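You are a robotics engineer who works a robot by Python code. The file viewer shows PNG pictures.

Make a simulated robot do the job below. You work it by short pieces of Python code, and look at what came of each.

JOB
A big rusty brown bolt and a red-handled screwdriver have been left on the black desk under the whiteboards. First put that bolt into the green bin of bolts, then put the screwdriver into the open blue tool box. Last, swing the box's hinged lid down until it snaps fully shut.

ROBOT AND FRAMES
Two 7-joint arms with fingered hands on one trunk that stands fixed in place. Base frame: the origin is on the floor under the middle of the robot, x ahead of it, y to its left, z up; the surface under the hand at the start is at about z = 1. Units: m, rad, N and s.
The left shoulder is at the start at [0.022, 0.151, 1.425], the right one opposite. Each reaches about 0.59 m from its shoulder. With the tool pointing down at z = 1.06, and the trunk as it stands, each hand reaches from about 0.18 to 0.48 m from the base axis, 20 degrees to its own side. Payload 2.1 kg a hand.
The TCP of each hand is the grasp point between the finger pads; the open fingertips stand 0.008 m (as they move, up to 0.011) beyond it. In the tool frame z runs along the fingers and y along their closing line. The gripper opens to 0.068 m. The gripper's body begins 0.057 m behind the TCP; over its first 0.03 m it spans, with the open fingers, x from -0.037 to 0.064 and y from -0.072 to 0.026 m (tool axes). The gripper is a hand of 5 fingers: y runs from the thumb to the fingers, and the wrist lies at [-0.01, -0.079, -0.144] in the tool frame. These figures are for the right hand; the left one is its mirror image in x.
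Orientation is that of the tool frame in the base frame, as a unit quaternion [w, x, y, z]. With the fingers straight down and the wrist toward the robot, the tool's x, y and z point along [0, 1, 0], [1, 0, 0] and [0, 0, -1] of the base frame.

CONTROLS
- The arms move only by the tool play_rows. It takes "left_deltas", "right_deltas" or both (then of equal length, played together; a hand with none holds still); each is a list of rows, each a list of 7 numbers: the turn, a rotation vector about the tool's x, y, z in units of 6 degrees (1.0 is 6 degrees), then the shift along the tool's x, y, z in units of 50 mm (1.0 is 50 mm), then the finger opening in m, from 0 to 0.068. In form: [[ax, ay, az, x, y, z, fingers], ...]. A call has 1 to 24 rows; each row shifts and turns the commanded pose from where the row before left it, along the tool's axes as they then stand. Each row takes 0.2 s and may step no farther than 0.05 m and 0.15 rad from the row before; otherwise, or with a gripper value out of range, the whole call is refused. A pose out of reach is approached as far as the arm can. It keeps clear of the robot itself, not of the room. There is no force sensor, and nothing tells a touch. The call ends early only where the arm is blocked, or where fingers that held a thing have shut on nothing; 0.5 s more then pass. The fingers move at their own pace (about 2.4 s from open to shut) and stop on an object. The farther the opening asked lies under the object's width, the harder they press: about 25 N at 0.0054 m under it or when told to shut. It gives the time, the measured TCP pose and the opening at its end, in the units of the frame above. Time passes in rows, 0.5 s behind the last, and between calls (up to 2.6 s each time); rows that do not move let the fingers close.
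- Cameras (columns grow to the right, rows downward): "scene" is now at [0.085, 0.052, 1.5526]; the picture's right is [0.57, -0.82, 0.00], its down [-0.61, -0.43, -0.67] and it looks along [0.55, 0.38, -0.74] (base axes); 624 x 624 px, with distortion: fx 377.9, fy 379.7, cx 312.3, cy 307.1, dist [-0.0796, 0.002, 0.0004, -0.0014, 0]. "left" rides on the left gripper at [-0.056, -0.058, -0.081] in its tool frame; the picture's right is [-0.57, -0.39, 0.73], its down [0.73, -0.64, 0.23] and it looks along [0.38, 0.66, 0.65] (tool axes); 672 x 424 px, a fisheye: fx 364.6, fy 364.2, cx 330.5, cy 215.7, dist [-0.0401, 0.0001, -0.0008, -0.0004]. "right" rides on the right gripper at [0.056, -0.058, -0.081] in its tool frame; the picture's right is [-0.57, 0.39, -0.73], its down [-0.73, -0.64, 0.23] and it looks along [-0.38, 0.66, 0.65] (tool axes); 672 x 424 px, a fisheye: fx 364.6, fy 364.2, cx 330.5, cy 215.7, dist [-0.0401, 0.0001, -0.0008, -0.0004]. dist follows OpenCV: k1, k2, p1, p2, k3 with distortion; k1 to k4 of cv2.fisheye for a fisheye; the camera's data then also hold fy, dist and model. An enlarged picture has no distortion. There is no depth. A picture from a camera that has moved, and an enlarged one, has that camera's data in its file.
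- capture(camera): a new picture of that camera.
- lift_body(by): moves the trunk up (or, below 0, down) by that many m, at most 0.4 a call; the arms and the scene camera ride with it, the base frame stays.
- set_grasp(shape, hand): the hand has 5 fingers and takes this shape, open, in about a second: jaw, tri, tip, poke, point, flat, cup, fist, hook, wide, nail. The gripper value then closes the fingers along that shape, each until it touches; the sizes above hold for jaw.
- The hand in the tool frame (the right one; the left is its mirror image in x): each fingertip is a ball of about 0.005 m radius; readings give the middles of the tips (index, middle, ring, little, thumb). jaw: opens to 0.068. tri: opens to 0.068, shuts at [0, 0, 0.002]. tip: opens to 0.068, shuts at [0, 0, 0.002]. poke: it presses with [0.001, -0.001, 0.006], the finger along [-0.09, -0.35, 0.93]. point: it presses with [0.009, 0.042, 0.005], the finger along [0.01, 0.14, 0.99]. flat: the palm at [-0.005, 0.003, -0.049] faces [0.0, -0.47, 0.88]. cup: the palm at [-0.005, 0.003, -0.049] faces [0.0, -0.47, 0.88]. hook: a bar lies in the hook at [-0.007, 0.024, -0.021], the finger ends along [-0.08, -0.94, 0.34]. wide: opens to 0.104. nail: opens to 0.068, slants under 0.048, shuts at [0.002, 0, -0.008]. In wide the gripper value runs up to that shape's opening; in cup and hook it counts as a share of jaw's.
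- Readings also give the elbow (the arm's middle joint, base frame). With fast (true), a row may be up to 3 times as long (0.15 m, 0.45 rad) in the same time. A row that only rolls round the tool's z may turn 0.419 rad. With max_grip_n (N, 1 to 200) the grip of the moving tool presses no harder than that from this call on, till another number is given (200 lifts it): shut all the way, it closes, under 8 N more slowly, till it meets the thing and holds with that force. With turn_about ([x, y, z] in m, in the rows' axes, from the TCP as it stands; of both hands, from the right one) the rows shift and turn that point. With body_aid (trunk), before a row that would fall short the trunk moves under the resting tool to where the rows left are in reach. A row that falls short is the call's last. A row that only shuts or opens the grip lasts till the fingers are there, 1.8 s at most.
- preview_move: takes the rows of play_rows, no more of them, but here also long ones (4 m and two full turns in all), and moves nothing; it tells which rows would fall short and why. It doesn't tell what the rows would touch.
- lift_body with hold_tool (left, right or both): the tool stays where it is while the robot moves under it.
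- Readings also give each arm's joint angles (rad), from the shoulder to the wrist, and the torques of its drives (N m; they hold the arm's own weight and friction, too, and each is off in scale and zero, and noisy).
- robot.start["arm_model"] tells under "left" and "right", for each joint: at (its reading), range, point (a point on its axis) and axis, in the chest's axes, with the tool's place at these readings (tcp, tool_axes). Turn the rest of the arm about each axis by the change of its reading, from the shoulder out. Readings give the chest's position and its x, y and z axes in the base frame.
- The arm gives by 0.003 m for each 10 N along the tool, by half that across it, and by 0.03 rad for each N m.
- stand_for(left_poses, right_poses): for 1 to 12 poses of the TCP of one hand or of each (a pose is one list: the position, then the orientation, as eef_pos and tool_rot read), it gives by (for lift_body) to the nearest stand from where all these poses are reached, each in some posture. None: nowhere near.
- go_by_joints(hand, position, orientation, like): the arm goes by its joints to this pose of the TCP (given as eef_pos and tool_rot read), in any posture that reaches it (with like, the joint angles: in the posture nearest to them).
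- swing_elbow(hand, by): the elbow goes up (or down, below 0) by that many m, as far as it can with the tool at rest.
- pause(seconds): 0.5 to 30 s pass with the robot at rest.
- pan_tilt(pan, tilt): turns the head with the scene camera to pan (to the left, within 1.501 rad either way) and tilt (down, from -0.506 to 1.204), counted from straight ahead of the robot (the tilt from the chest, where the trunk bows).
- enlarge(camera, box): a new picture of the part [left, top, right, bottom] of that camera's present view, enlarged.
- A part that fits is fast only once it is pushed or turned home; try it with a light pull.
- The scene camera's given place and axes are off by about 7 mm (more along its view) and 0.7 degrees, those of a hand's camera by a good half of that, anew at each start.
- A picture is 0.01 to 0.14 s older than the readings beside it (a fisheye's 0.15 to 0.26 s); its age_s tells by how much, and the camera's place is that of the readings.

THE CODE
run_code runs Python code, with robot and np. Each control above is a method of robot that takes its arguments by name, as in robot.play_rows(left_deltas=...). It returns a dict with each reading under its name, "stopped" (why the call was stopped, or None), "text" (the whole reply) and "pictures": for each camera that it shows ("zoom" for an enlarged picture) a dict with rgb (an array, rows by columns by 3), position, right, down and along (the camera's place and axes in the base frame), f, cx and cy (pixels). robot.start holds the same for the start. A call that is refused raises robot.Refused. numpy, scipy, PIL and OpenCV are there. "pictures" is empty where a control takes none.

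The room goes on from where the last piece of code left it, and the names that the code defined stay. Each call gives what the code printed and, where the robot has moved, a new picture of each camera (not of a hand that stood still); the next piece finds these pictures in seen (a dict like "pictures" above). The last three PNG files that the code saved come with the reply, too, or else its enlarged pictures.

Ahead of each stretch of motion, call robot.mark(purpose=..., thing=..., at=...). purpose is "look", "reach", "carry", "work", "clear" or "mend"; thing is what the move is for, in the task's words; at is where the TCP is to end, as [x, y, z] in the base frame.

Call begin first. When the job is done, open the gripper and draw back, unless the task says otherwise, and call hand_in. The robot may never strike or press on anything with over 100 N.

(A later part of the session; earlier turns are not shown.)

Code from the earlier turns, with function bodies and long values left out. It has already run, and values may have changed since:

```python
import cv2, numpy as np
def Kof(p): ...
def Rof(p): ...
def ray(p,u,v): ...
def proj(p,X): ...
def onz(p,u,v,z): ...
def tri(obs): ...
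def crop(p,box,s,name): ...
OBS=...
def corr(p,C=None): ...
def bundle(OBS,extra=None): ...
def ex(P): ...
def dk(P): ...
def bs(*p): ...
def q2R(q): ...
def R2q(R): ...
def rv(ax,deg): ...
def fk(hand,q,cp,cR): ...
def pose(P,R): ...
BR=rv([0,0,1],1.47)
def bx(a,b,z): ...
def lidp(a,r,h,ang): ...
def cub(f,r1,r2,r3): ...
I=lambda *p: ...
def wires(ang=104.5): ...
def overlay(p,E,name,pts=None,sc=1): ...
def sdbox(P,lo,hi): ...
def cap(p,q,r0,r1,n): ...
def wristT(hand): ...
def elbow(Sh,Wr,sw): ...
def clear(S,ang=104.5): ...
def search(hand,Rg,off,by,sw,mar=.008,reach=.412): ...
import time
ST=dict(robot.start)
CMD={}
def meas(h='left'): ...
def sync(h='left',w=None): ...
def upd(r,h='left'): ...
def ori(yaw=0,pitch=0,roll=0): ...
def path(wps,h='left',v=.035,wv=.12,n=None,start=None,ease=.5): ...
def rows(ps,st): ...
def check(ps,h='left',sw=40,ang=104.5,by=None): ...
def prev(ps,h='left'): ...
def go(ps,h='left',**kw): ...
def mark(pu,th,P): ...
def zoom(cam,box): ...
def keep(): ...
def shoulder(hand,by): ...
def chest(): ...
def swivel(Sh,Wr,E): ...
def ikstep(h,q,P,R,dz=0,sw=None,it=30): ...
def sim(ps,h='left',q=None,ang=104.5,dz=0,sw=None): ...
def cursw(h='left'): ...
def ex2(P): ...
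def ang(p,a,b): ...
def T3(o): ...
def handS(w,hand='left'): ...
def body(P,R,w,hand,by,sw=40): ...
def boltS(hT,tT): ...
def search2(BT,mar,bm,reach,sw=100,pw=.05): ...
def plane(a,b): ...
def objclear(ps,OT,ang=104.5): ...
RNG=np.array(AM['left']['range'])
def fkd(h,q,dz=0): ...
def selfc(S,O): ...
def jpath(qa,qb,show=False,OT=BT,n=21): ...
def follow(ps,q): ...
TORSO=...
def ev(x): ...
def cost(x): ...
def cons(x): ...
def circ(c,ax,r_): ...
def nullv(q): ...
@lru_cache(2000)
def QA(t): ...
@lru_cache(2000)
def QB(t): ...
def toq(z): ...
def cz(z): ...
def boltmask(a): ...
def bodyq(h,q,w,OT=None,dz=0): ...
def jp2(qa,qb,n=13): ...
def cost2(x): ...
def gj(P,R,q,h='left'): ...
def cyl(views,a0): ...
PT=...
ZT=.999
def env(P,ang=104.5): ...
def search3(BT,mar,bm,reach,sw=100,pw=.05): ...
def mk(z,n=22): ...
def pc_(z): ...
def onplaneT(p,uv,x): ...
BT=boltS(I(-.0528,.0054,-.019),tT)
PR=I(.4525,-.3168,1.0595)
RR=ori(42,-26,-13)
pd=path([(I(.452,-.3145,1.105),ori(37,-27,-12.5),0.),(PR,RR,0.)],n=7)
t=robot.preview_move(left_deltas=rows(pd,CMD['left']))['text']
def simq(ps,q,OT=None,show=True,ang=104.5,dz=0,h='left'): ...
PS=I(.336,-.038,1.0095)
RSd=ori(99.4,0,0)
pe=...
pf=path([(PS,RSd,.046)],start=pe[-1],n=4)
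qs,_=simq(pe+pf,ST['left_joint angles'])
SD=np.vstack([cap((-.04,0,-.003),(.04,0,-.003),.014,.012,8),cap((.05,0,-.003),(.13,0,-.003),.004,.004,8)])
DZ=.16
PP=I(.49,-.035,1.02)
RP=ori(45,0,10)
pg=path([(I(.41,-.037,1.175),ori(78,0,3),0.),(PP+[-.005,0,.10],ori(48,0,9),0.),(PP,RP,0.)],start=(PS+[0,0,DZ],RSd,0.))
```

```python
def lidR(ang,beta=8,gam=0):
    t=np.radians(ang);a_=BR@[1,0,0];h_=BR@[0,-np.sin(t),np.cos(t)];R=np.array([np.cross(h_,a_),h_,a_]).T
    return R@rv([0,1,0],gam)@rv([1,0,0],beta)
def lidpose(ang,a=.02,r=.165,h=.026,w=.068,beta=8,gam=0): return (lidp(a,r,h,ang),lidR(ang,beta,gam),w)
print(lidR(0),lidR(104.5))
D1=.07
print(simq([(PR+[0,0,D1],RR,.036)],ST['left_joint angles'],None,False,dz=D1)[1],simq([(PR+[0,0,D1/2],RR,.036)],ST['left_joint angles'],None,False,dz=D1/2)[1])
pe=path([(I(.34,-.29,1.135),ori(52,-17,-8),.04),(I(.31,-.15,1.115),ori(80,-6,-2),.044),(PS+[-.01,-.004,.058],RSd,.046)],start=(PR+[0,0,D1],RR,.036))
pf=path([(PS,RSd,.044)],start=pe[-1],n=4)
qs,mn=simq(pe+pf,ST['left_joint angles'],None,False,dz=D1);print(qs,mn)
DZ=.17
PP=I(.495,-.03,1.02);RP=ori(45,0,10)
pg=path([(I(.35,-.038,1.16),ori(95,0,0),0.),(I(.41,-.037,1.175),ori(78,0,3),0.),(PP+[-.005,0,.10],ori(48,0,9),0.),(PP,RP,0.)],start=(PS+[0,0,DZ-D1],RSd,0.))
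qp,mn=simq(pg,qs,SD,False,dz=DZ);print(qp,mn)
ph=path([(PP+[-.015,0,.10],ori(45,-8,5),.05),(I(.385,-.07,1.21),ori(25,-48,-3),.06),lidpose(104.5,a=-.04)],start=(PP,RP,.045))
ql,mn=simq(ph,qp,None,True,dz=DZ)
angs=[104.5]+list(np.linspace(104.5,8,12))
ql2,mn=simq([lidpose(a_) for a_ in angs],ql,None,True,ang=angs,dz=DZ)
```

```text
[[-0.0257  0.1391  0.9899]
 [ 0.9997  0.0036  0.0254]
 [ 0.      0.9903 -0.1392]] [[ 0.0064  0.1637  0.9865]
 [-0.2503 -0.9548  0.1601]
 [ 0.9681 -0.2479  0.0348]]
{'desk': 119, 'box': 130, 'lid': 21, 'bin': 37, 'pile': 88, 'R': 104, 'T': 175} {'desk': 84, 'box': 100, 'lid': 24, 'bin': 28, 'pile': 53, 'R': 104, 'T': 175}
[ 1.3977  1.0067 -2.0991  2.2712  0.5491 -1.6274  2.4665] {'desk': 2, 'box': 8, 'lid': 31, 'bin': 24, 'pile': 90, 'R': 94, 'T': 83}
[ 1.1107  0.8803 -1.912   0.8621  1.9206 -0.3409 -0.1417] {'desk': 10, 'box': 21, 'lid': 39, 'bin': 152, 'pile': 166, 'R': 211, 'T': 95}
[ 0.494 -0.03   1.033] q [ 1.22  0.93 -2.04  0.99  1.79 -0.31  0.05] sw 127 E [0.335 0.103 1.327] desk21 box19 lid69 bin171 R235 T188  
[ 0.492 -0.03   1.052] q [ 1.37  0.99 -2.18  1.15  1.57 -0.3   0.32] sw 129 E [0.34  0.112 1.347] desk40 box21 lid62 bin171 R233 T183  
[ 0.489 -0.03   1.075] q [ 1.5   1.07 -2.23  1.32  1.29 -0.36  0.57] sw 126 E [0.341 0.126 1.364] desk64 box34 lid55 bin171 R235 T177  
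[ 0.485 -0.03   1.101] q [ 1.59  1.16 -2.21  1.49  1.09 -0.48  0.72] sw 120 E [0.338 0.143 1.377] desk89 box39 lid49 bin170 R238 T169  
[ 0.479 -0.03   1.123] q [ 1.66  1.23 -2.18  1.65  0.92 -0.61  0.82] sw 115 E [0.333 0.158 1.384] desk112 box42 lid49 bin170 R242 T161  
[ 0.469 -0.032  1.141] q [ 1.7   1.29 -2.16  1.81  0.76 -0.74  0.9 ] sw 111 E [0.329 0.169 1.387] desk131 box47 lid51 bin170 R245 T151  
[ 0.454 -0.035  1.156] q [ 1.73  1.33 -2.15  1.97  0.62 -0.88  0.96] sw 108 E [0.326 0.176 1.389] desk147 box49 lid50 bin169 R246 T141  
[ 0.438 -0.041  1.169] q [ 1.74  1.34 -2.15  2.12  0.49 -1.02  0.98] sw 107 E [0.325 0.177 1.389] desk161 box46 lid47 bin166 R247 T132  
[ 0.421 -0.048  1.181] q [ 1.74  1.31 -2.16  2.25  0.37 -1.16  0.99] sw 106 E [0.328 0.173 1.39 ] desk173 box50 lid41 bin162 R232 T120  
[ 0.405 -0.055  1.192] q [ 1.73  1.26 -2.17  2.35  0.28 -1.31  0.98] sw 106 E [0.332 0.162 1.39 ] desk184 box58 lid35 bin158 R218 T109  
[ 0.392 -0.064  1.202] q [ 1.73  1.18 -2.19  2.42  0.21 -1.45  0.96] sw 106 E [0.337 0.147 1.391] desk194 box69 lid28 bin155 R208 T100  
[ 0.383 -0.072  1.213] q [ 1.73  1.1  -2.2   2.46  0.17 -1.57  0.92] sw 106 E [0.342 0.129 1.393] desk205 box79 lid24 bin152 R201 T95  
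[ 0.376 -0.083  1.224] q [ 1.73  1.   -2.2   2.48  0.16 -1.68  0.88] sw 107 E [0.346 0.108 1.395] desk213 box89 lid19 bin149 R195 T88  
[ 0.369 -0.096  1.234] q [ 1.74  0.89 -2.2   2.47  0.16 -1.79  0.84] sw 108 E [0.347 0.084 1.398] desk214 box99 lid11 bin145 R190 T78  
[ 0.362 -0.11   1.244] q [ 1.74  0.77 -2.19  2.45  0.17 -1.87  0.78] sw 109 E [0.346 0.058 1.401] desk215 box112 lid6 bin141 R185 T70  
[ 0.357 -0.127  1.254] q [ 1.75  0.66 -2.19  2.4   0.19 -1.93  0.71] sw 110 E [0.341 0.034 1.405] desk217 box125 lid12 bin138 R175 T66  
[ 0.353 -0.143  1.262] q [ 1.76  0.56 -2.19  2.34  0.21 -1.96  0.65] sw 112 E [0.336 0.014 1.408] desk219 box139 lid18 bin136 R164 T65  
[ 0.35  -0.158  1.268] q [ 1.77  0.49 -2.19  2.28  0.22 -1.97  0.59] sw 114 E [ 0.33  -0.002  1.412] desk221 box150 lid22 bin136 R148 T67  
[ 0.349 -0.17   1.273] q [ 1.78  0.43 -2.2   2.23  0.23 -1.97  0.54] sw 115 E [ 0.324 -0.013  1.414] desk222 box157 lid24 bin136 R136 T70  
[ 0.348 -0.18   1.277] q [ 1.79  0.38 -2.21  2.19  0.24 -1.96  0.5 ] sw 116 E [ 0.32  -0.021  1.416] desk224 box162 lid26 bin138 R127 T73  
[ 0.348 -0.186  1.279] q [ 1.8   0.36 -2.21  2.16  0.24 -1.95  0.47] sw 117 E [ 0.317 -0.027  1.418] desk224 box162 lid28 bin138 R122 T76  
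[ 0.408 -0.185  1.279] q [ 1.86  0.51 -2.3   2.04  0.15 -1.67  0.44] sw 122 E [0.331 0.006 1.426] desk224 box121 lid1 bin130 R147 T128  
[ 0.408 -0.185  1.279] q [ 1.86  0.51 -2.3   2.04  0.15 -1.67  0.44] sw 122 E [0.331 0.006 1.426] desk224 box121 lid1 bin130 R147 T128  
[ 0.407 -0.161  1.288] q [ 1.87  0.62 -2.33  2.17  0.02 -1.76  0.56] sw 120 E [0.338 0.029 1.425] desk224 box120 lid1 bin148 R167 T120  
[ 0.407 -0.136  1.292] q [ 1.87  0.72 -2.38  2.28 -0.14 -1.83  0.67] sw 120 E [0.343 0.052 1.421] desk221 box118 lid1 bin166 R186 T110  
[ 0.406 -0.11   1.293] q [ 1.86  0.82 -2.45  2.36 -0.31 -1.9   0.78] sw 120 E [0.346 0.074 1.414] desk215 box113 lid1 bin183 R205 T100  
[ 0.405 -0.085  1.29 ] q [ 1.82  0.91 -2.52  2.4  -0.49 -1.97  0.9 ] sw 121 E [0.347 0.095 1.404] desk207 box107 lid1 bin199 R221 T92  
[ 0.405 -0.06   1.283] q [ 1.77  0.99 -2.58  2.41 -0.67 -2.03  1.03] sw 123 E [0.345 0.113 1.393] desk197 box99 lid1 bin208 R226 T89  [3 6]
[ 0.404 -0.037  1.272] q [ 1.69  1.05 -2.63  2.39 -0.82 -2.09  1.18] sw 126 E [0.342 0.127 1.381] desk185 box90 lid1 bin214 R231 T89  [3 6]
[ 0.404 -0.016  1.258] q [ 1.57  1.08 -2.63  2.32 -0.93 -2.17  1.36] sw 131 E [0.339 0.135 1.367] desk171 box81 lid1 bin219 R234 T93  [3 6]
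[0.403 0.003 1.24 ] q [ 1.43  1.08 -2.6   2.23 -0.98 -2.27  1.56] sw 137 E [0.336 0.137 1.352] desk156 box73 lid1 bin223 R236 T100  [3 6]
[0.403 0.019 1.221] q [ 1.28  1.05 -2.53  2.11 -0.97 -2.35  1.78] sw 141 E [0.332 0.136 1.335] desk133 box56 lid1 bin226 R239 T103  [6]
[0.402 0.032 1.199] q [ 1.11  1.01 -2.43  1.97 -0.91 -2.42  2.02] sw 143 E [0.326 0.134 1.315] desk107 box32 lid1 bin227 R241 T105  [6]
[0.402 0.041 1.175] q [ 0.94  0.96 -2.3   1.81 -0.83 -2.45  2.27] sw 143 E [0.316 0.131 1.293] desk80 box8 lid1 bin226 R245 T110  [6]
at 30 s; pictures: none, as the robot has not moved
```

```python
def marg(q): return np.minimum(q-RNG[:,0],RNG[:,1]-q)
t0=time.time()
for DZ_ in(.17,.2):
  for gam in(-35,-20,0,20):
    for sw in(30,60,90):
        ps=[lidpose(a_,gam=gam,beta=10) for a_ in np.linspace(104.5,8,10)]
        q=ikstep('left',[1.3,.4,-1.4,2.0,-.2,-1.5,.2],ps[0][0],ps[0][1],dz=DZ_,sw=sw,it=60)[0];qs_=[q];sws=[]
        for p,r_,w in ps[1:]:
            q,s_,E,e=ikstep('left',q,p,r_,dz=DZ_,it=10);qs_.append(q);sws.append(round(s_))
        M=np.array([marg(q) for q in qs_]);print(DZ_,gam,sw,qs_[0].round(2),qs_[-1].round(2),'min',M.min().round(2),M.min(0).argmin()+1,sws[-1],E.round(2))
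```

```text
0.17 -35 30 [ 0.82  0.25 -0.51  1.89 -0.11 -1.84 -0.77] [-0.74  0.62  0.17  1.8   0.81  0.9  -0.28] min -0.07 4 87 [0.14 0.25 1.25]
0.17 -35 60 [ 1.12  0.55 -0.96  1.89  0.29 -1.8  -0.32] [ 0.04  1.35 -1.3   1.79 -1.55 -1.72  2.54] min -0.07 4 150 [0.28 0.22 1.32]
0.17 -35 90 [ 1.6   0.68 -1.57  1.89  0.64 -1.6   0.08] [ 0.91  1.29 -2.33  1.79 -1.38 -1.95  2.56] min -0.07 4 167 [0.31 0.19 1.33]
0.17 -20 30 [ 0.68  0.26 -0.57  1.99 -0.35 -1.66 -0.85] [-0.47 -0.07  0.56  1.86 -0.05  0.63  0.15] min -0.06 4 29 [0.06 0.14 1.19]
0.17 -20 60 [ 1.    0.56 -1.01  1.99 -0.03 -1.74 -0.4 ] [-0.14  1.22 -1.02  1.86 -1.48 -1.76  2.27] min -0.06 4 132 [0.26 0.22 1.3 ]
0.17 -20 90 [ 1.5   0.67 -1.62  1.99  0.31 -1.68  0.05] [ 0.7   1.23 -2.04  1.86 -1.25 -2.05  2.34] min -0.06 4 153 [0.3  0.19 1.31]
0.17 0 30 [ 0.49  0.31 -0.61  2.01 -0.67 -1.32 -0.86] [-0.5   0.4  -0.06  1.85 -1.95 -1.18  2.03] min 0.1 4 50 [0.13 0.2  1.21]
0.17 0 60 [ 0.84  0.59 -1.07  2.01 -0.46 -1.57 -0.48] [-0.05  1.02 -0.98  1.85 -1.4  -1.92  1.96] min 0.09 6 102 [0.25 0.21 1.26]
0.17 0 90 [ 1.36  0.67 -1.69  2.01 -0.17 -1.71 -0.04] [ 0.61  1.07 -1.84  1.85 -1.09 -2.26  2.09] min -0.25 6 127 [0.3  0.17 1.28]
0.17 20 30 [ 0.33  0.35 -0.59  1.93 -1.05 -0.95 -0.72] [-0.26  0.43 -0.3   1.72 -1.79 -1.59  1.72] min 0.36 4 40 [0.16 0.17 1.19]
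0.17 20 60 [ 0.68  0.63 -1.08  1.93 -0.89 -1.32 -0.44] [ 0.03  0.79 -0.88  1.72 -1.42 -2.05  1.71] min -0.04 6 74 [0.24 0.17 1.23]
0.17 20 90 [ 1.2   0.7  -1.73  1.93 -0.64 -1.63 -0.12] [ 0.51  0.91 -1.56  1.72 -1.04 -2.39  1.86] min -0.38 6 100 [0.29 0.14 1.26]
0.2 -35 30 [ 0.73  0.26 -0.53  1.88 -0.15 -1.75 -0.72] [-0.61  0.46  0.2   1.61  0.53  0.91 -0.09] min -0.01 4 77 [0.13 0.22 1.26]
0.2 -35 60 [ 1.03  0.56 -0.99  1.88  0.22 -1.73 -0.28] [-0.09  1.2  -1.12  1.61 -1.63 -1.66  2.6 ] min -0.01 4 144 [0.26 0.22 1.32]
0.2 -35 90 [ 1.51  0.67 -1.6   1.88  0.55 -1.57  0.12] [ 0.68  1.18 -2.13  1.61 -1.35 -1.96  2.62] min -0.01 4 168 [0.3  0.18 1.33]
0.2 -20 30 [ 0.59  0.28 -0.59  1.95 -0.4  -1.56 -0.78] [-0.36 -0.15  0.67  1.68 -0.27  0.78  0.29] min 0.02 4 19 [0.07 0.12 1.22]
0.2 -20 60 [ 0.92  0.57 -1.04  1.95 -0.1  -1.67 -0.35] [-0.12  1.09 -1.02  1.67 -1.52 -1.73  2.34] min 0.02 4 129 [0.25 0.22 1.3 ]
0.2 -20 90 [ 1.42  0.66 -1.65  1.95  0.22 -1.64  0.1 ] [ 0.58  1.11 -1.97  1.67 -1.21 -2.07  2.42] min -0.06 6 155 [0.3  0.18 1.32]
0.2 0 30 [ 0.42  0.31 -0.63  1.94 -0.74 -1.24 -0.76] [-0.42  0.48 -0.21  1.66 -1.91 -1.34  2.11] min 0.21 4 58 [0.15 0.2  1.24]
0.2 0 60 [ 0.77  0.59 -1.11  1.94 -0.53 -1.51 -0.39] [-0.02  0.91 -1.02  1.66 -1.41 -1.91  2.06] min 0.1 6 101 [0.24 0.19 1.27]
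0.2 0 90 [ 1.28  0.65 -1.73  1.94 -0.25 -1.68  0.02] [ 0.52  0.97 -1.79  1.66 -1.05 -2.23  2.19] min -0.23 6 127 [0.29 0.16 1.29]
0.2 20 30 [ 0.29  0.34 -0.61  1.82 -1.18 -0.92 -0.56] [-0.18  0.43 -0.39  1.52 -1.76 -1.68  1.85] min 0.33 6 43 [0.17 0.16 1.22]
0.2 20 60 [ 0.63  0.6  -1.11  1.82 -0.98 -1.29 -0.33] [ 0.05  0.7  -0.9   1.52 -1.4  -2.04  1.84] min -0.03 6 72 [0.23 0.16 1.24]
0.2 20 90 [ 1.12  0.66 -1.75  1.82 -0.71 -1.61 -0.05] [ 0.43  0.81 -1.5   1.52 -1.01 -2.33  1.98] min -0.32 6 98 [0.27 0.14 1.27]
at 30 s; pictures: none, as the robot has not moved
```

```python
mark('clear','big rusty brown bolt',PR+[0,0,D1])
r=robot.lift_body(by=D1);upd(r);CMD['left']=(PR+[0,0,D1],RR,.036);print(meas()[0]-CMD['left'][0])
l17=zoom('left',[330,40,672,424])
```

```text
stopped None t 31.7 P [ 0.4519 -0.3156  1.1288] ypr [ 41.9 -25.8 -12.9] w 0.0367 elbow [ 0.2654 -0.0713  1.2463] 
 q [1.321, 0.042, -1.059, 0.648, 0.237, -1.018, 0.457] tau [8.34, 0.29, 1.07, 1.68, -0.12, 0.04, 0.08] chest [0.012, -0.0001, 1.2945]
[-0.0006  0.0012 -0.0007]
at 32 s; pictures: scene, right, left, 112_zoom.png
```

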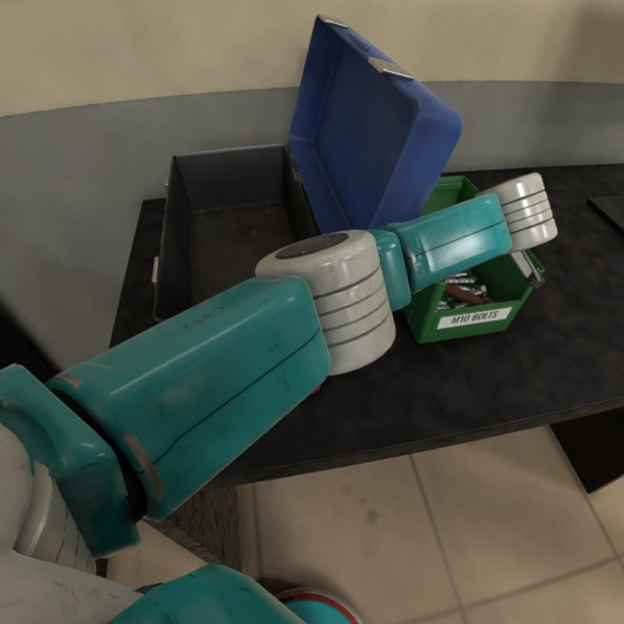

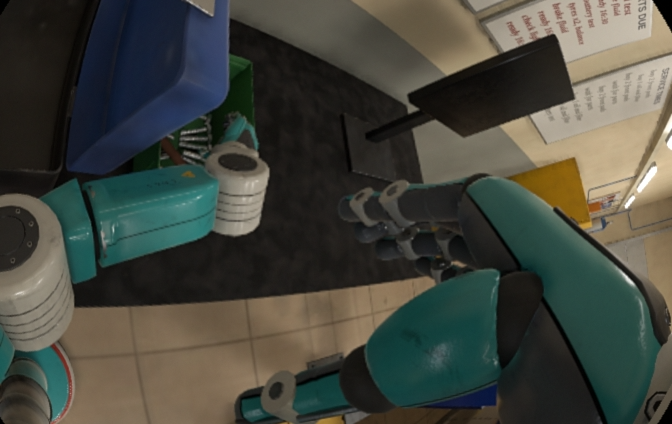

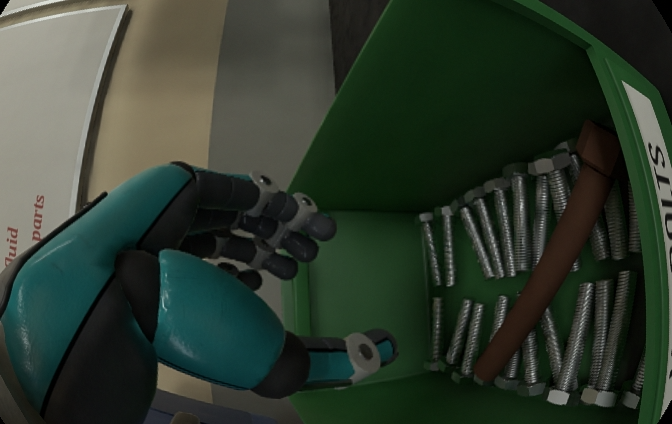

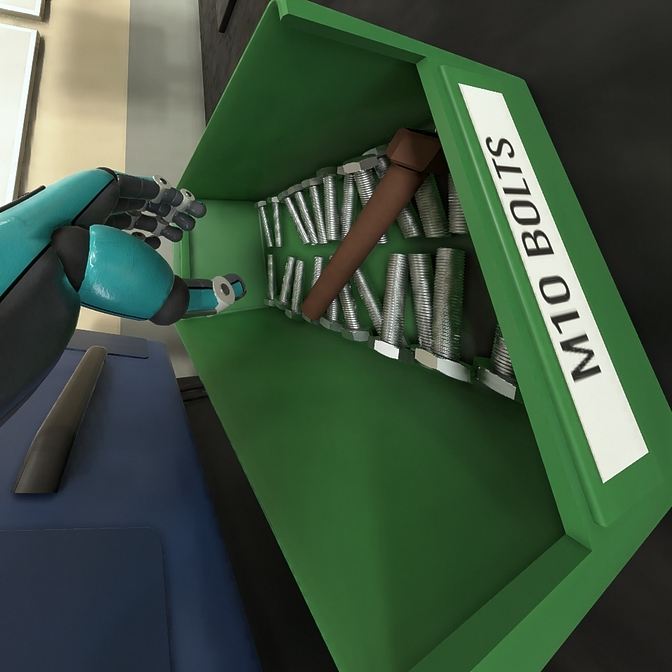

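```python
print(cursw())
pe=path([(I(.34,-.29,1.135),ori(52,-17,-8),.04),(I(.31,-.15,1.115),ori(80,-6,-2),.044),(PS+[-.012,-.004,.058],RSd,.046)])
pf=path([(PS,RSd,.044)],start=pe[-1],n=4)
qs,mn=simq(pe+pf,ST['left_joint angles']);prev(pe+pf)
for sw in(20,40,50,60,70,80):
    q=qs;o=[]
    for p,r_,w in (pe+pf)[::-1]:
        q=ikstep('left',q,p,r_,sw=sw,it=20)[0];S=bodyq('left',q,w)[0][-11:];o.append(clear(S))
    print(sw,{k:min(c[k] for c in o) for k in('desk','box','lid')})
```

```text
58.359566251967976
[ 0.436 -0.316  1.131] q [ 1.29  0.08 -1.06  0.81  0.22 -1.14  0.51] sw 58 E [ 0.271 -0.07   1.239] desk120 box101 lid36 bin38 R151 T166  
[ 0.412 -0.314  1.133] q [ 1.25  0.1  -1.06  0.98  0.21 -1.29  0.59] sw 57 E [ 0.273 -0.065  1.232] desk122 box102 lid52 bin37 R147 T161  
[ 0.381 -0.308  1.134] q [ 1.21  0.11 -1.05  1.16  0.2  -1.46  0.68] sw 56 E [ 0.273 -0.062  1.223] desk124 box104 lid64 bin34 R136 T153  
[ 0.351 -0.298  1.135] q [ 1.17  0.11 -1.04  1.31  0.18 -1.64  0.78] sw 54 E [ 0.27  -0.06   1.215] desk125 box102 lid75 bin45 R129 T144  
[ 0.336 -0.284  1.135] q [ 1.13  0.12 -1.02  1.42  0.17 -1.76  0.87] sw 53 E [ 0.27  -0.056  1.208] desk126 box98 lid80 bin35 R125 T139  
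[ 0.326 -0.261  1.133] q [ 1.08  0.16 -0.99  1.57  0.17 -1.9   0.96] sw 51 E [ 0.274 -0.045  1.197] desk124 box88 lid66 bin24 R122 T133  
[ 0.318 -0.229  1.129] q [ 1.    0.23 -0.95  1.76  0.16 -2.04  1.06] sw 49 E [ 0.278 -0.027  1.183] desk121 box74 lid42 bin32 R122 T126  [6]
[ 0.313 -0.194  1.123] q [ 0.9   0.31 -0.9   1.94  0.15 -2.17  1.16] sw 47 E [ 0.281 -0.006  1.169] desk113 box63 lid31 bin48 R126 T116  [6]
[ 0.31  -0.159  1.117] q [ 0.8   0.38 -0.84  2.1   0.14 -2.27  1.25] sw 45 E [0.282 0.017 1.156] desk101 box44 lid34 bin72 R127 T99  [6]
[ 0.311 -0.128  1.109] q [ 0.69  0.46 -0.78  2.23  0.13 -2.32  1.33] sw 44 E [0.281 0.043 1.146] desk90 box36 lid36 bin100 R136 T89  [6]
[ 0.313 -0.097  1.096] q [ 0.56  0.56 -0.71  2.34  0.12 -2.32  1.41] sw 44 E [0.277 0.075 1.137] desk82 box32 lid38 bin132 R154 T84  [6]
[ 0.317 -0.072  1.084] q [ 0.43  0.64 -0.63  2.4   0.12 -2.28  1.48] sw 46 E [0.272 0.104 1.133] desk76 box28 lid53 bin153 R173 T85  [6]
[ 0.321 -0.053  1.074] q [ 0.32  0.7  -0.57  2.43  0.13 -2.22  1.53] sw 48 E [0.267 0.127 1.133] desk66 box23 lid68 bin157 R189 T85  [6]
[ 0.324 -0.042  1.068] q [ 0.24  0.75 -0.52  2.45  0.13 -2.18  1.57] sw 49 E [0.264 0.142 1.135] desk60 box20 lid78 bin160 R199 T85  [6]
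[ 0.326 -0.041  1.056] q [ 0.21  0.76 -0.53  2.42  0.11 -2.12  1.58] sw 50 E [0.261 0.147 1.134] desk49 box18 lid80 bin158 R209 T85  [6]
[ 0.33  -0.04   1.038] q [ 0.16  0.77 -0.55  2.36  0.09 -2.03  1.6 ] sw 52 E [0.256 0.154 1.133] desk31 box14 lid84 bin156 R226 T87  [6]
[ 0.334 -0.039  1.021] q [ 0.12  0.78 -0.56  2.3   0.06 -1.94  1.62] sw 53 E [0.253 0.159 1.132] desk13 box11 lid92 bin154 R243 T90  
[ 0.336 -0.038  1.01 ] q [ 0.11  0.78 -0.57  2.26  0.04 -1.88  1.64] sw 54 E [0.25  0.161 1.132] desk2 box8 lid97 bin154 R254 T93  
every row is in reach
left fingertips at the last pose, as now bent (base frame): [[0.281, 0.227, 1.007], [0.271, 0.234, 1.007], [0.263, 0.24, 1.01], [0.256, 0.247, 1.018], [0.251, 0.192, 1.008]]
20 {'desk': 0.0569, 'box': 0.1004, 'lid': 0.0458}
40 {'desk': 0.0636, 'box': 0.0559, 'lid': 0.0398}
50 {'desk': 0.073, 'box': 0.0443, 'lid': 0.0373}
60 {'desk': 0.0896, 'box': 0.0452, 'lid': 0.0352}
70 {'desk': 0.1107, 'box': 0.045, 'lid': 0.0336}
80 {'desk': 0.1266, 'box': 0.0546, 'lid': 0.0325}
at 32 s; pictures: scene
```

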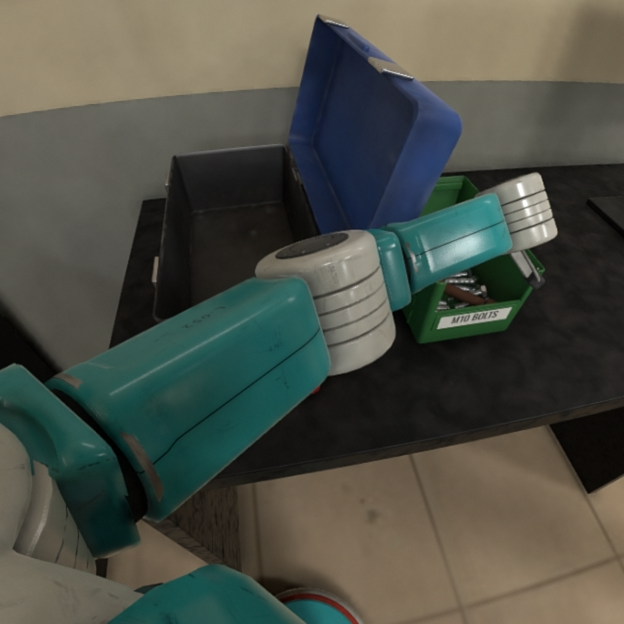

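```python
pe=path([(I(.34,-.29,1.135),ori(46,-14,-5),.04),(I(.305,-.155,1.11),ori(70,-2,3),.044),(PS+[-.012,-.004,.055],RSd,.046)])
qs,mn=simq(pe,ST['left_joint angles'],None,False);print(qs,mn)
t=robot.preview_move(left_deltas=rows(pe,CMD['left']))['text'];print(t)
if 'every row' in t and min(mn.values())>=15:
    mark('reach','red-handled screwdriver',PS)
    r=go(pe);print(cursw(),ST['left_fingertips'])
    l18=zoom('left',[230,120,534,424]);z20=zoom('scene',[170,300,370,460]);r11=zoom('right',[0,180,100,280])
```

```text
[ 0.2568  0.7736 -0.5568  2.4416  0.1556 -2.1625  1.6136] {'desk': 57, 'box': 20, 'lid': 31, 'bin': 24, 'pile': 90, 'R': 113, 'T': 84}
every row is in reach
left fingertips at the last pose, as now bent (base frame): [[0.275, 0.216, 1.062], [0.266, 0.223, 1.062], [0.257, 0.229, 1.065], [0.25, 0.235, 1.073], [0.245, 0.181, 1.063]]
stopped None t 35.8 P [ 0.3237 -0.0426  1.0671] ypr [99.4 -0.  -0.1] w 0.0466 elbow [0.3217 0.1448 1.2101] 
 q [0.838, 1.045, -1.223, 2.436, 0.545, -2.016, 2.117] tau [4.0, 1.95, 1.97, 1.39, -0.17, -0.14, 0.04] chest [0.0103, 0.0022, 1.2939]
 err [-0.0003 -0.0006  0.0026]
78.42197577926045 [[-0.0036, 0.0285, 0.0036], [0.0081, 0.0273, 0.003], [0.0178, 0.0276, -0.0004], [0.0277, 0.0287, -0.0078], [0.0002, -0.0287, 0.0024]]
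at 36 s; pictures: scene, left, 118_zoom.png, 119_zoom.png, 120_zoom.png
```

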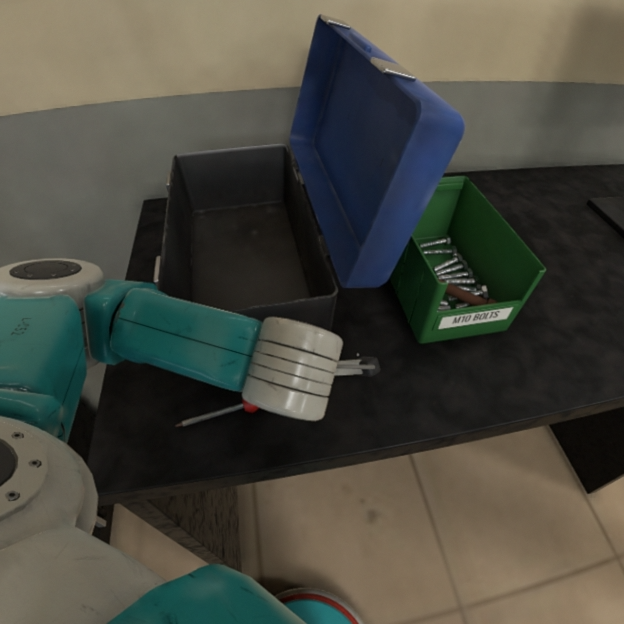

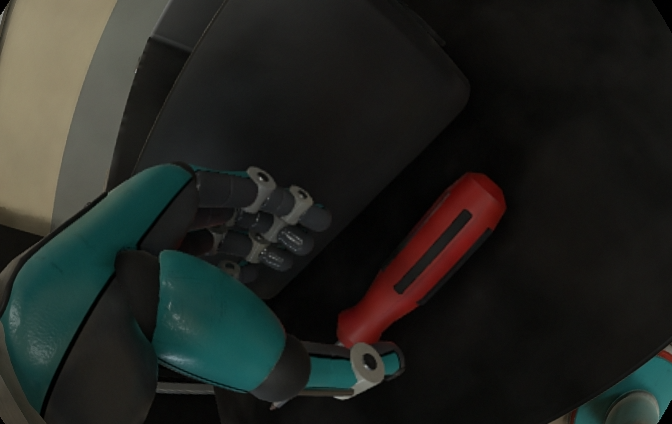

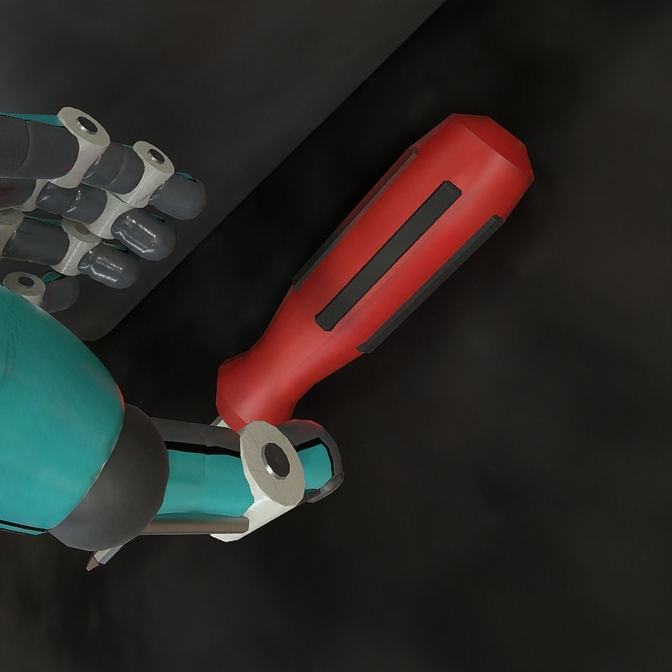

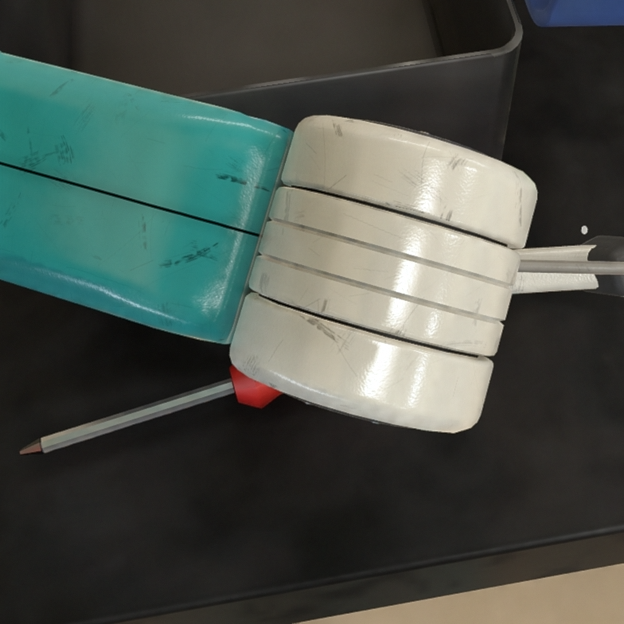

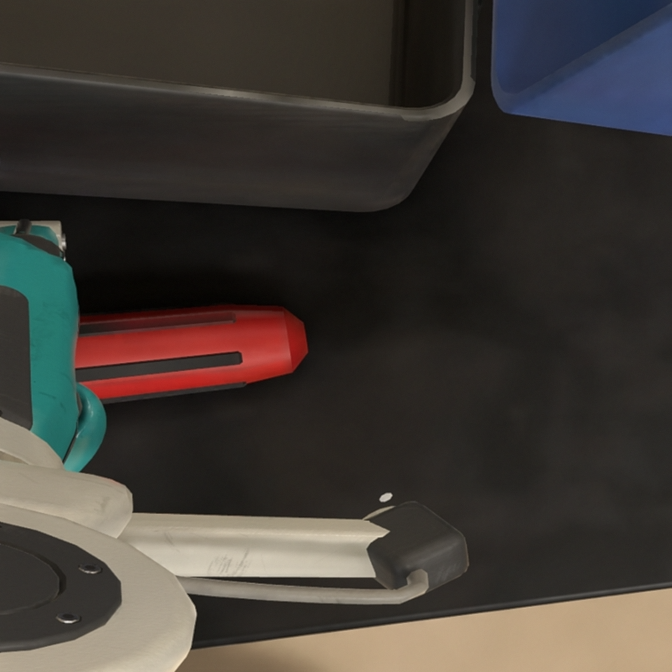

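```python
for k,uv in(('strip0',(322,325)),('strip1',(453,186)),('sd tip',(88,570))):
    q=corr(l18);o=dk(q['position']);d=dk(ray(q,*uv)[1]);X=dk(PT[k]);print(k,X,o+d*((X-o)@d)-X,T3(OBS[k]+[(l18,*uv)]))
print(T3([(l18,453,186),(r11,242,358)]))
for z_ in(1.010,1.013):print(z_,dk(onz(q,396,259,z_)),dk(onz(q,492,146,z_)),dk(onz(q,255,398,z_)))
X=onz(q,396,259,1.012);print('dia',ang(q,(345,218),(443,290))*np.linalg.norm(X-q['position']))
print('box foot',dk(onz(q,440,3,ZT)),dk(onz(q,115,327,ZT)))
P,R=meas();tips=np.c_[np.array(ST['left_fingertips'])@R.T+P,np.full(5,.005)]
overlay(l18,[(dk(PT['sd tip']),dk(PT['sd end']))],'o1.png',np.vstack([tips,np.r_[PS[:2],1.012,.002]]))
```

```text
strip0 [ 0.3315 -0.0349  1.0224] [0.     0.0024 0.0014] (array([ 0.3309, -0.0344,  1.0246]), [0.0009, 0.0005, 0.0008, 0.0008, 0.0012])
strip1 [ 0.338  -0.0775  1.0225] [0.0007 0.0038 0.0013] (array([ 0.3374, -0.0763,  1.0253]), [0.0014, 0.0002, 0.0014, 0.001, 0.0022])
sd tip [0.3169 0.0894 1.0106] [0.0007 0.0007 0.0013] (array([0.3169, 0.0892, 1.0119]), [0.0008, 0.0003, 0.0006, 0.0004, 0.0009])
(array([ 0.3366, -0.0755,  1.0286]), [0.0008, 0.0008])
1.01 [ 0.3402 -0.0501  1.01  ] [ 0.3479 -0.0822  1.01  ] [0.3326 0.004  1.01  ]
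1.013 [ 0.3388 -0.0513  1.013 ] [ 0.3462 -0.0826  1.013 ] [0.3313 0.0016 1.013 ]
dia 0.026880087768709877
box foot [ 0.3969 -0.0931  0.999 ] [0.393  0.0661 0.999 ]
at 36 s; pictures: o1.png
```

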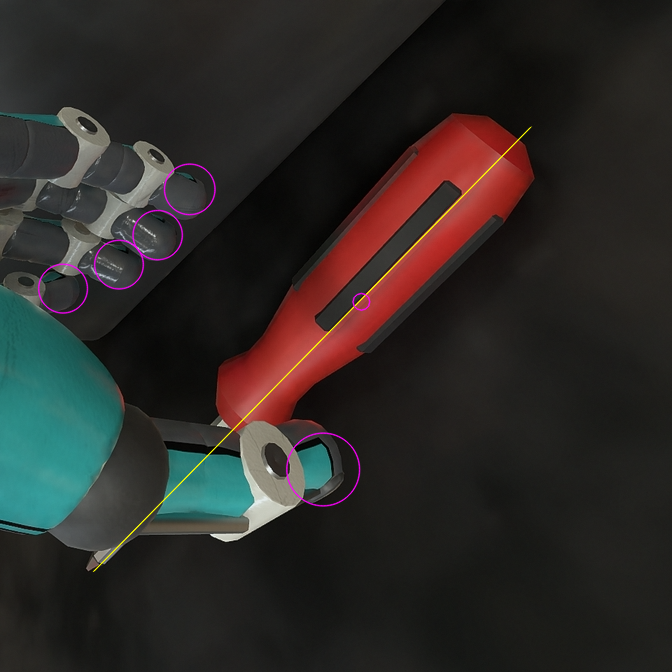

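```python
PS=I(.3365,-.040,1.0095)
pf=path([(PS+[-.001,0,.028],RSd,.046),(PS,RSd,.044)],n=5)
t=robot.preview_move(left_deltas=rows(pf,CMD['left']))['text'];print(t)
if 'every row' in t:
    mark('reach','red-handled screwdriver',PS)
    r=go(pf);print(ST['left_fingertips'])
    if r['stopped'] is None and np.linalg.norm(meas()[0]-PS)<.003:
        r=go([(PS,RSd,0.)],max_grip_n=10);print(ST['left_fingertips'])
    l19=zoom('left',[190,60,554,424]);r12=zoom('right',[0,180,100,280])
```

```text
every row is in reach
left fingertips at the last pose, as now bent (base frame): [[0.286, 0.23, 1.007], [0.275, 0.236, 1.007], [0.268, 0.243, 1.01], [0.26, 0.25, 1.018], [0.25, 0.187, 1.008]]
stopped None t 37.2 P [ 0.335  -0.0399  1.01  ] ypr [99.4 -0.  -0.1] w 0.0427 elbow [0.3149 0.1467 1.1948] 
 q [0.716, 1.028, -1.307, 2.236, 0.363, -1.794, 2.11] tau [4.01, 2.54, 2.02, 1.54, -0.17, -0.17, 0.02] chest [0.0101, 0.0023, 1.2939]
 err [-0.0015  0.0001  0.0005]
[[-0.0043, 0.0262, 0.0023], [0.0081, 0.0273, 0.003], [0.0182, 0.0264, -0.0004], [0.0281, 0.0288, -0.0081], [0.0, -0.0242, 0.0017]]
stopped None t 39.2 P [ 0.3351 -0.04    1.0101] ypr [99.4 -0.  -0.1] w 0.0172 elbow [0.3149 0.1467 1.1948] 
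 q [0.717, 1.028, -1.307, 2.236, 0.363, -1.794, 2.11] tau [3.42, 1.9, 1.98, 1.24, -0.27, -0.1, 0.08] chest [0.0102, 0.0024, 1.2939]
 err [-0.0014  0.      0.0006]
[[-0.0033, 0.0122, 0.0025], [0.0068, 0.0117, 0.002], [0.0181, 0.0116, 0.0006], [0.0285, 0.0088, -0.0085], [-0.0021, -0.015, 0.0019]]
at 39 s; pictures: scene, left, 125_zoom.png, 126_zoom.png
```

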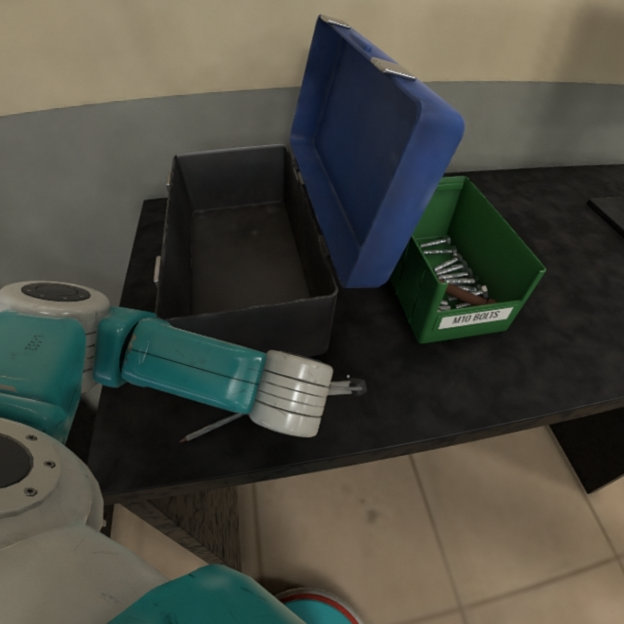

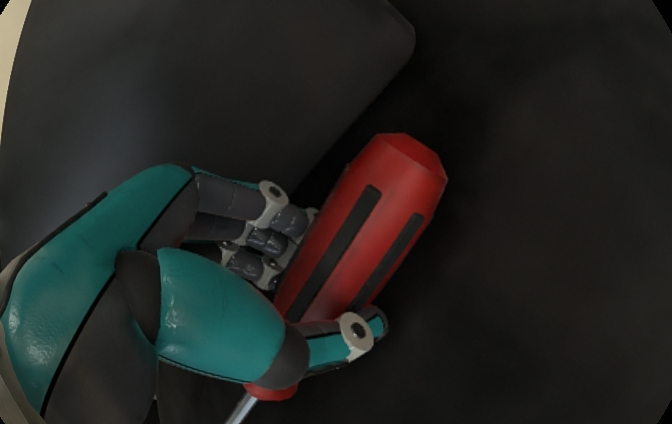

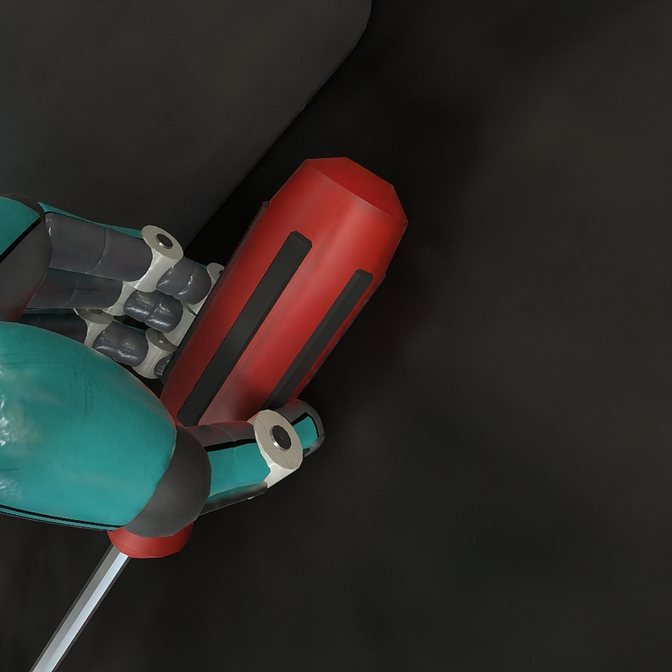

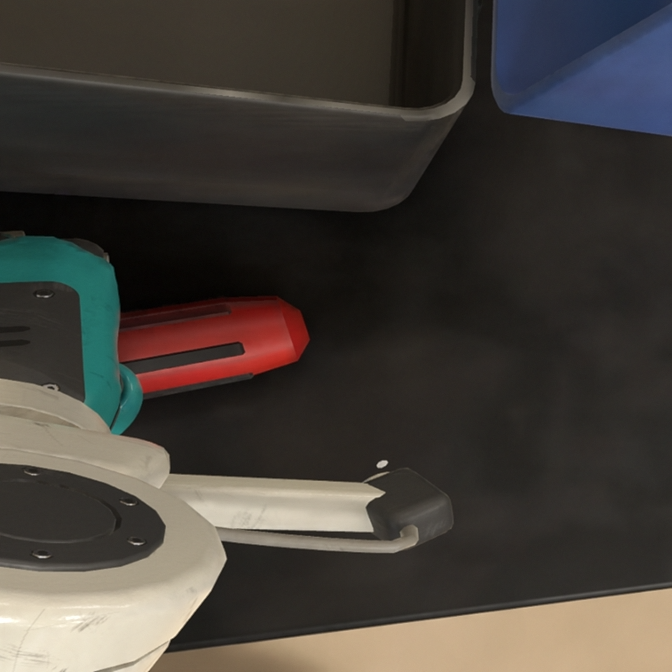

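```python
mark('carry','red-handled screwdriver',PP)
r=go(path([(PS+[0,0,.03],RSd,0.)],n=4));print(ST['left_fingertips'])
l20=zoom('left',[160,60,524,424]);z21=zoom('scene',[160,330,370,470]);r13=zoom('right',[0,180,100,280])
```

```text
stopped None t 40.3 P [ 0.3368 -0.0405  1.0402] ypr [99.4 -0.  -0.1] w 0.0166 elbow [0.3149 0.1487 1.205 ] 
 q [0.768, 1.058, -1.244, 2.332, 0.454, -1.887, 2.084] tau [4.35, 2.31, 2.3, 1.33, -0.22, -0.15, 0.01] chest [0.0102, 0.0024, 1.2939]
 err [ 0.0003 -0.0005  0.0007]
[[-0.0033, 0.0122, 0.0025], [0.0072, 0.0111, 0.0031], [0.0181, 0.0116, 0.0006], [0.028, 0.0095, -0.0068], [-0.0014, -0.0164, 0.0018]]
at 40 s; pictures: scene, left, 129_zoom.png, 130_zoom.png, 131_zoom.png
```

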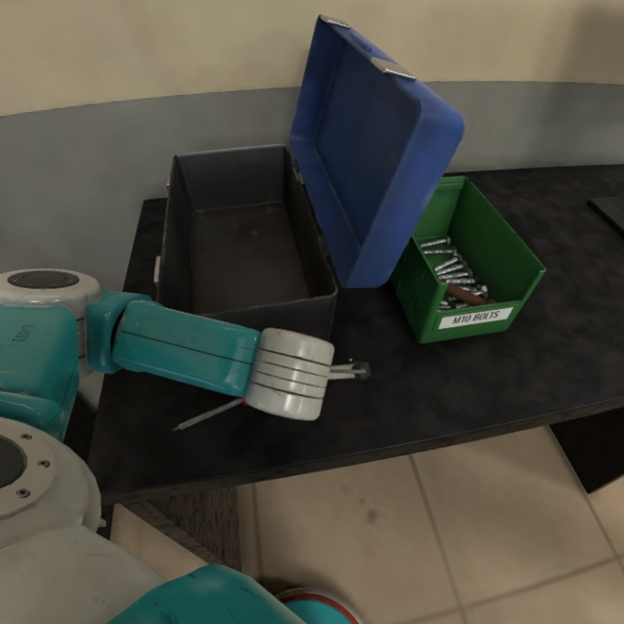

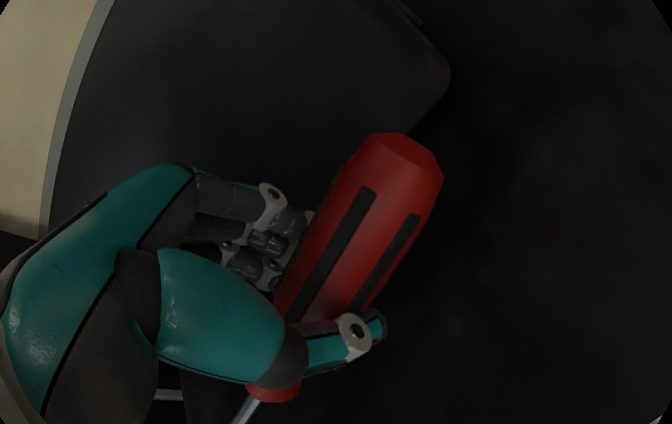

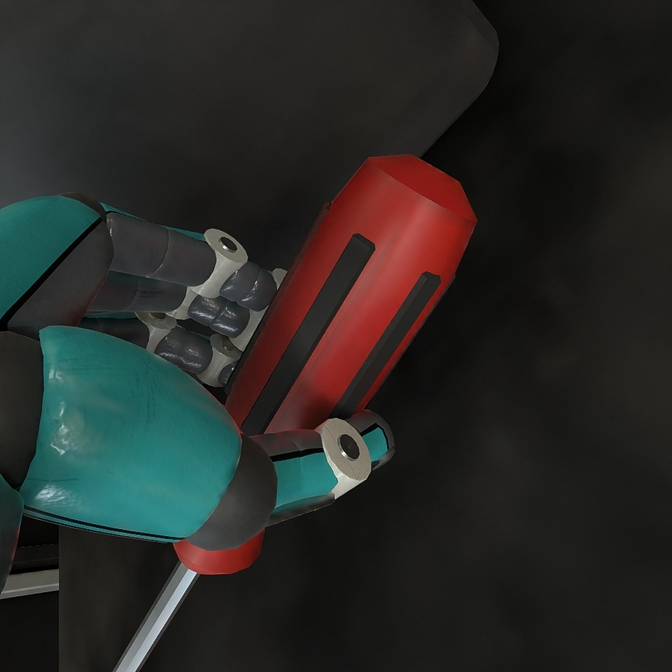

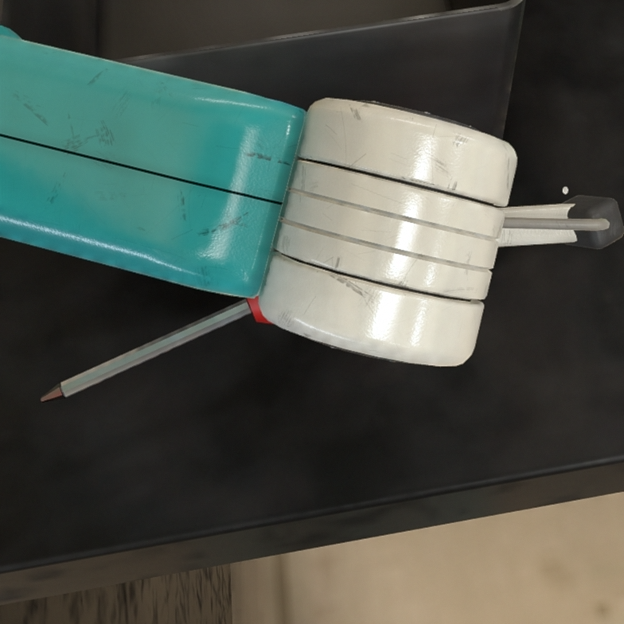

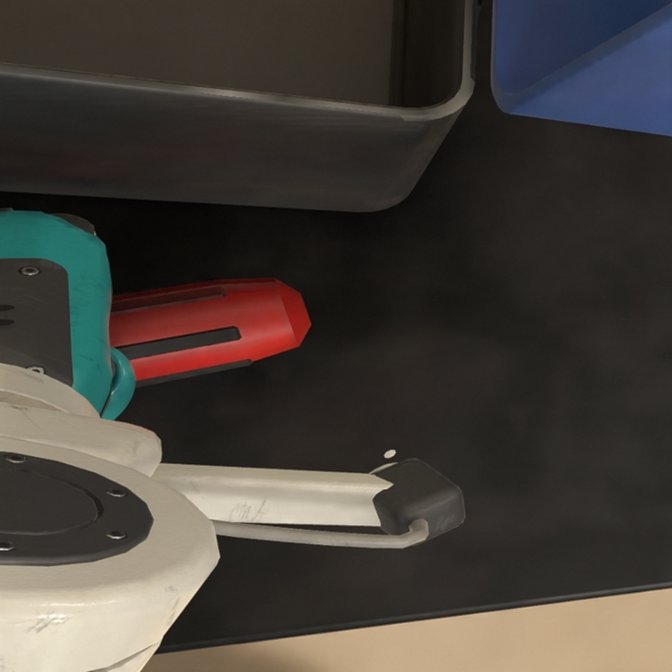

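```python
mark('carry','red-handled screwdriver',PP)
r=robot.lift_body(by=.11);upd(r);CMD['left']=(CMD['left'][0]+[0,0,.11],RSd,0.);print(meas()[0]-CMD['left'][0],cursw(),ST['left_fingertips'])
S7=keep()
z22=zoom('scene',[150,30,470,400])
```

```text
stopped None t 42.3 P [ 0.337  -0.0393  1.1486] ypr [99.4  0.   0. ] w 0.0166 elbow [0.2765 0.1597 1.262 ] 
 q [0.291, 0.864, -0.686, 2.314, 0.206, -1.99, 1.726] tau [3.86, 2.91, 1.91, 2.18, -0.17, -0.15, 0.09] chest [0.0074, 0.0026, 1.4047]
[ 0.0005  0.0007 -0.0009] 59.56323543845523 [[-0.0033, 0.0122, 0.0025], [0.0086, 0.0107, 0.003], [0.0181, 0.0116, 0.0006], [0.0281, 0.0105, -0.0082], [0.0003, -0.0154, 0.002]]
at 42 s; pictures: scene, right, left, 134_zoom.png
```

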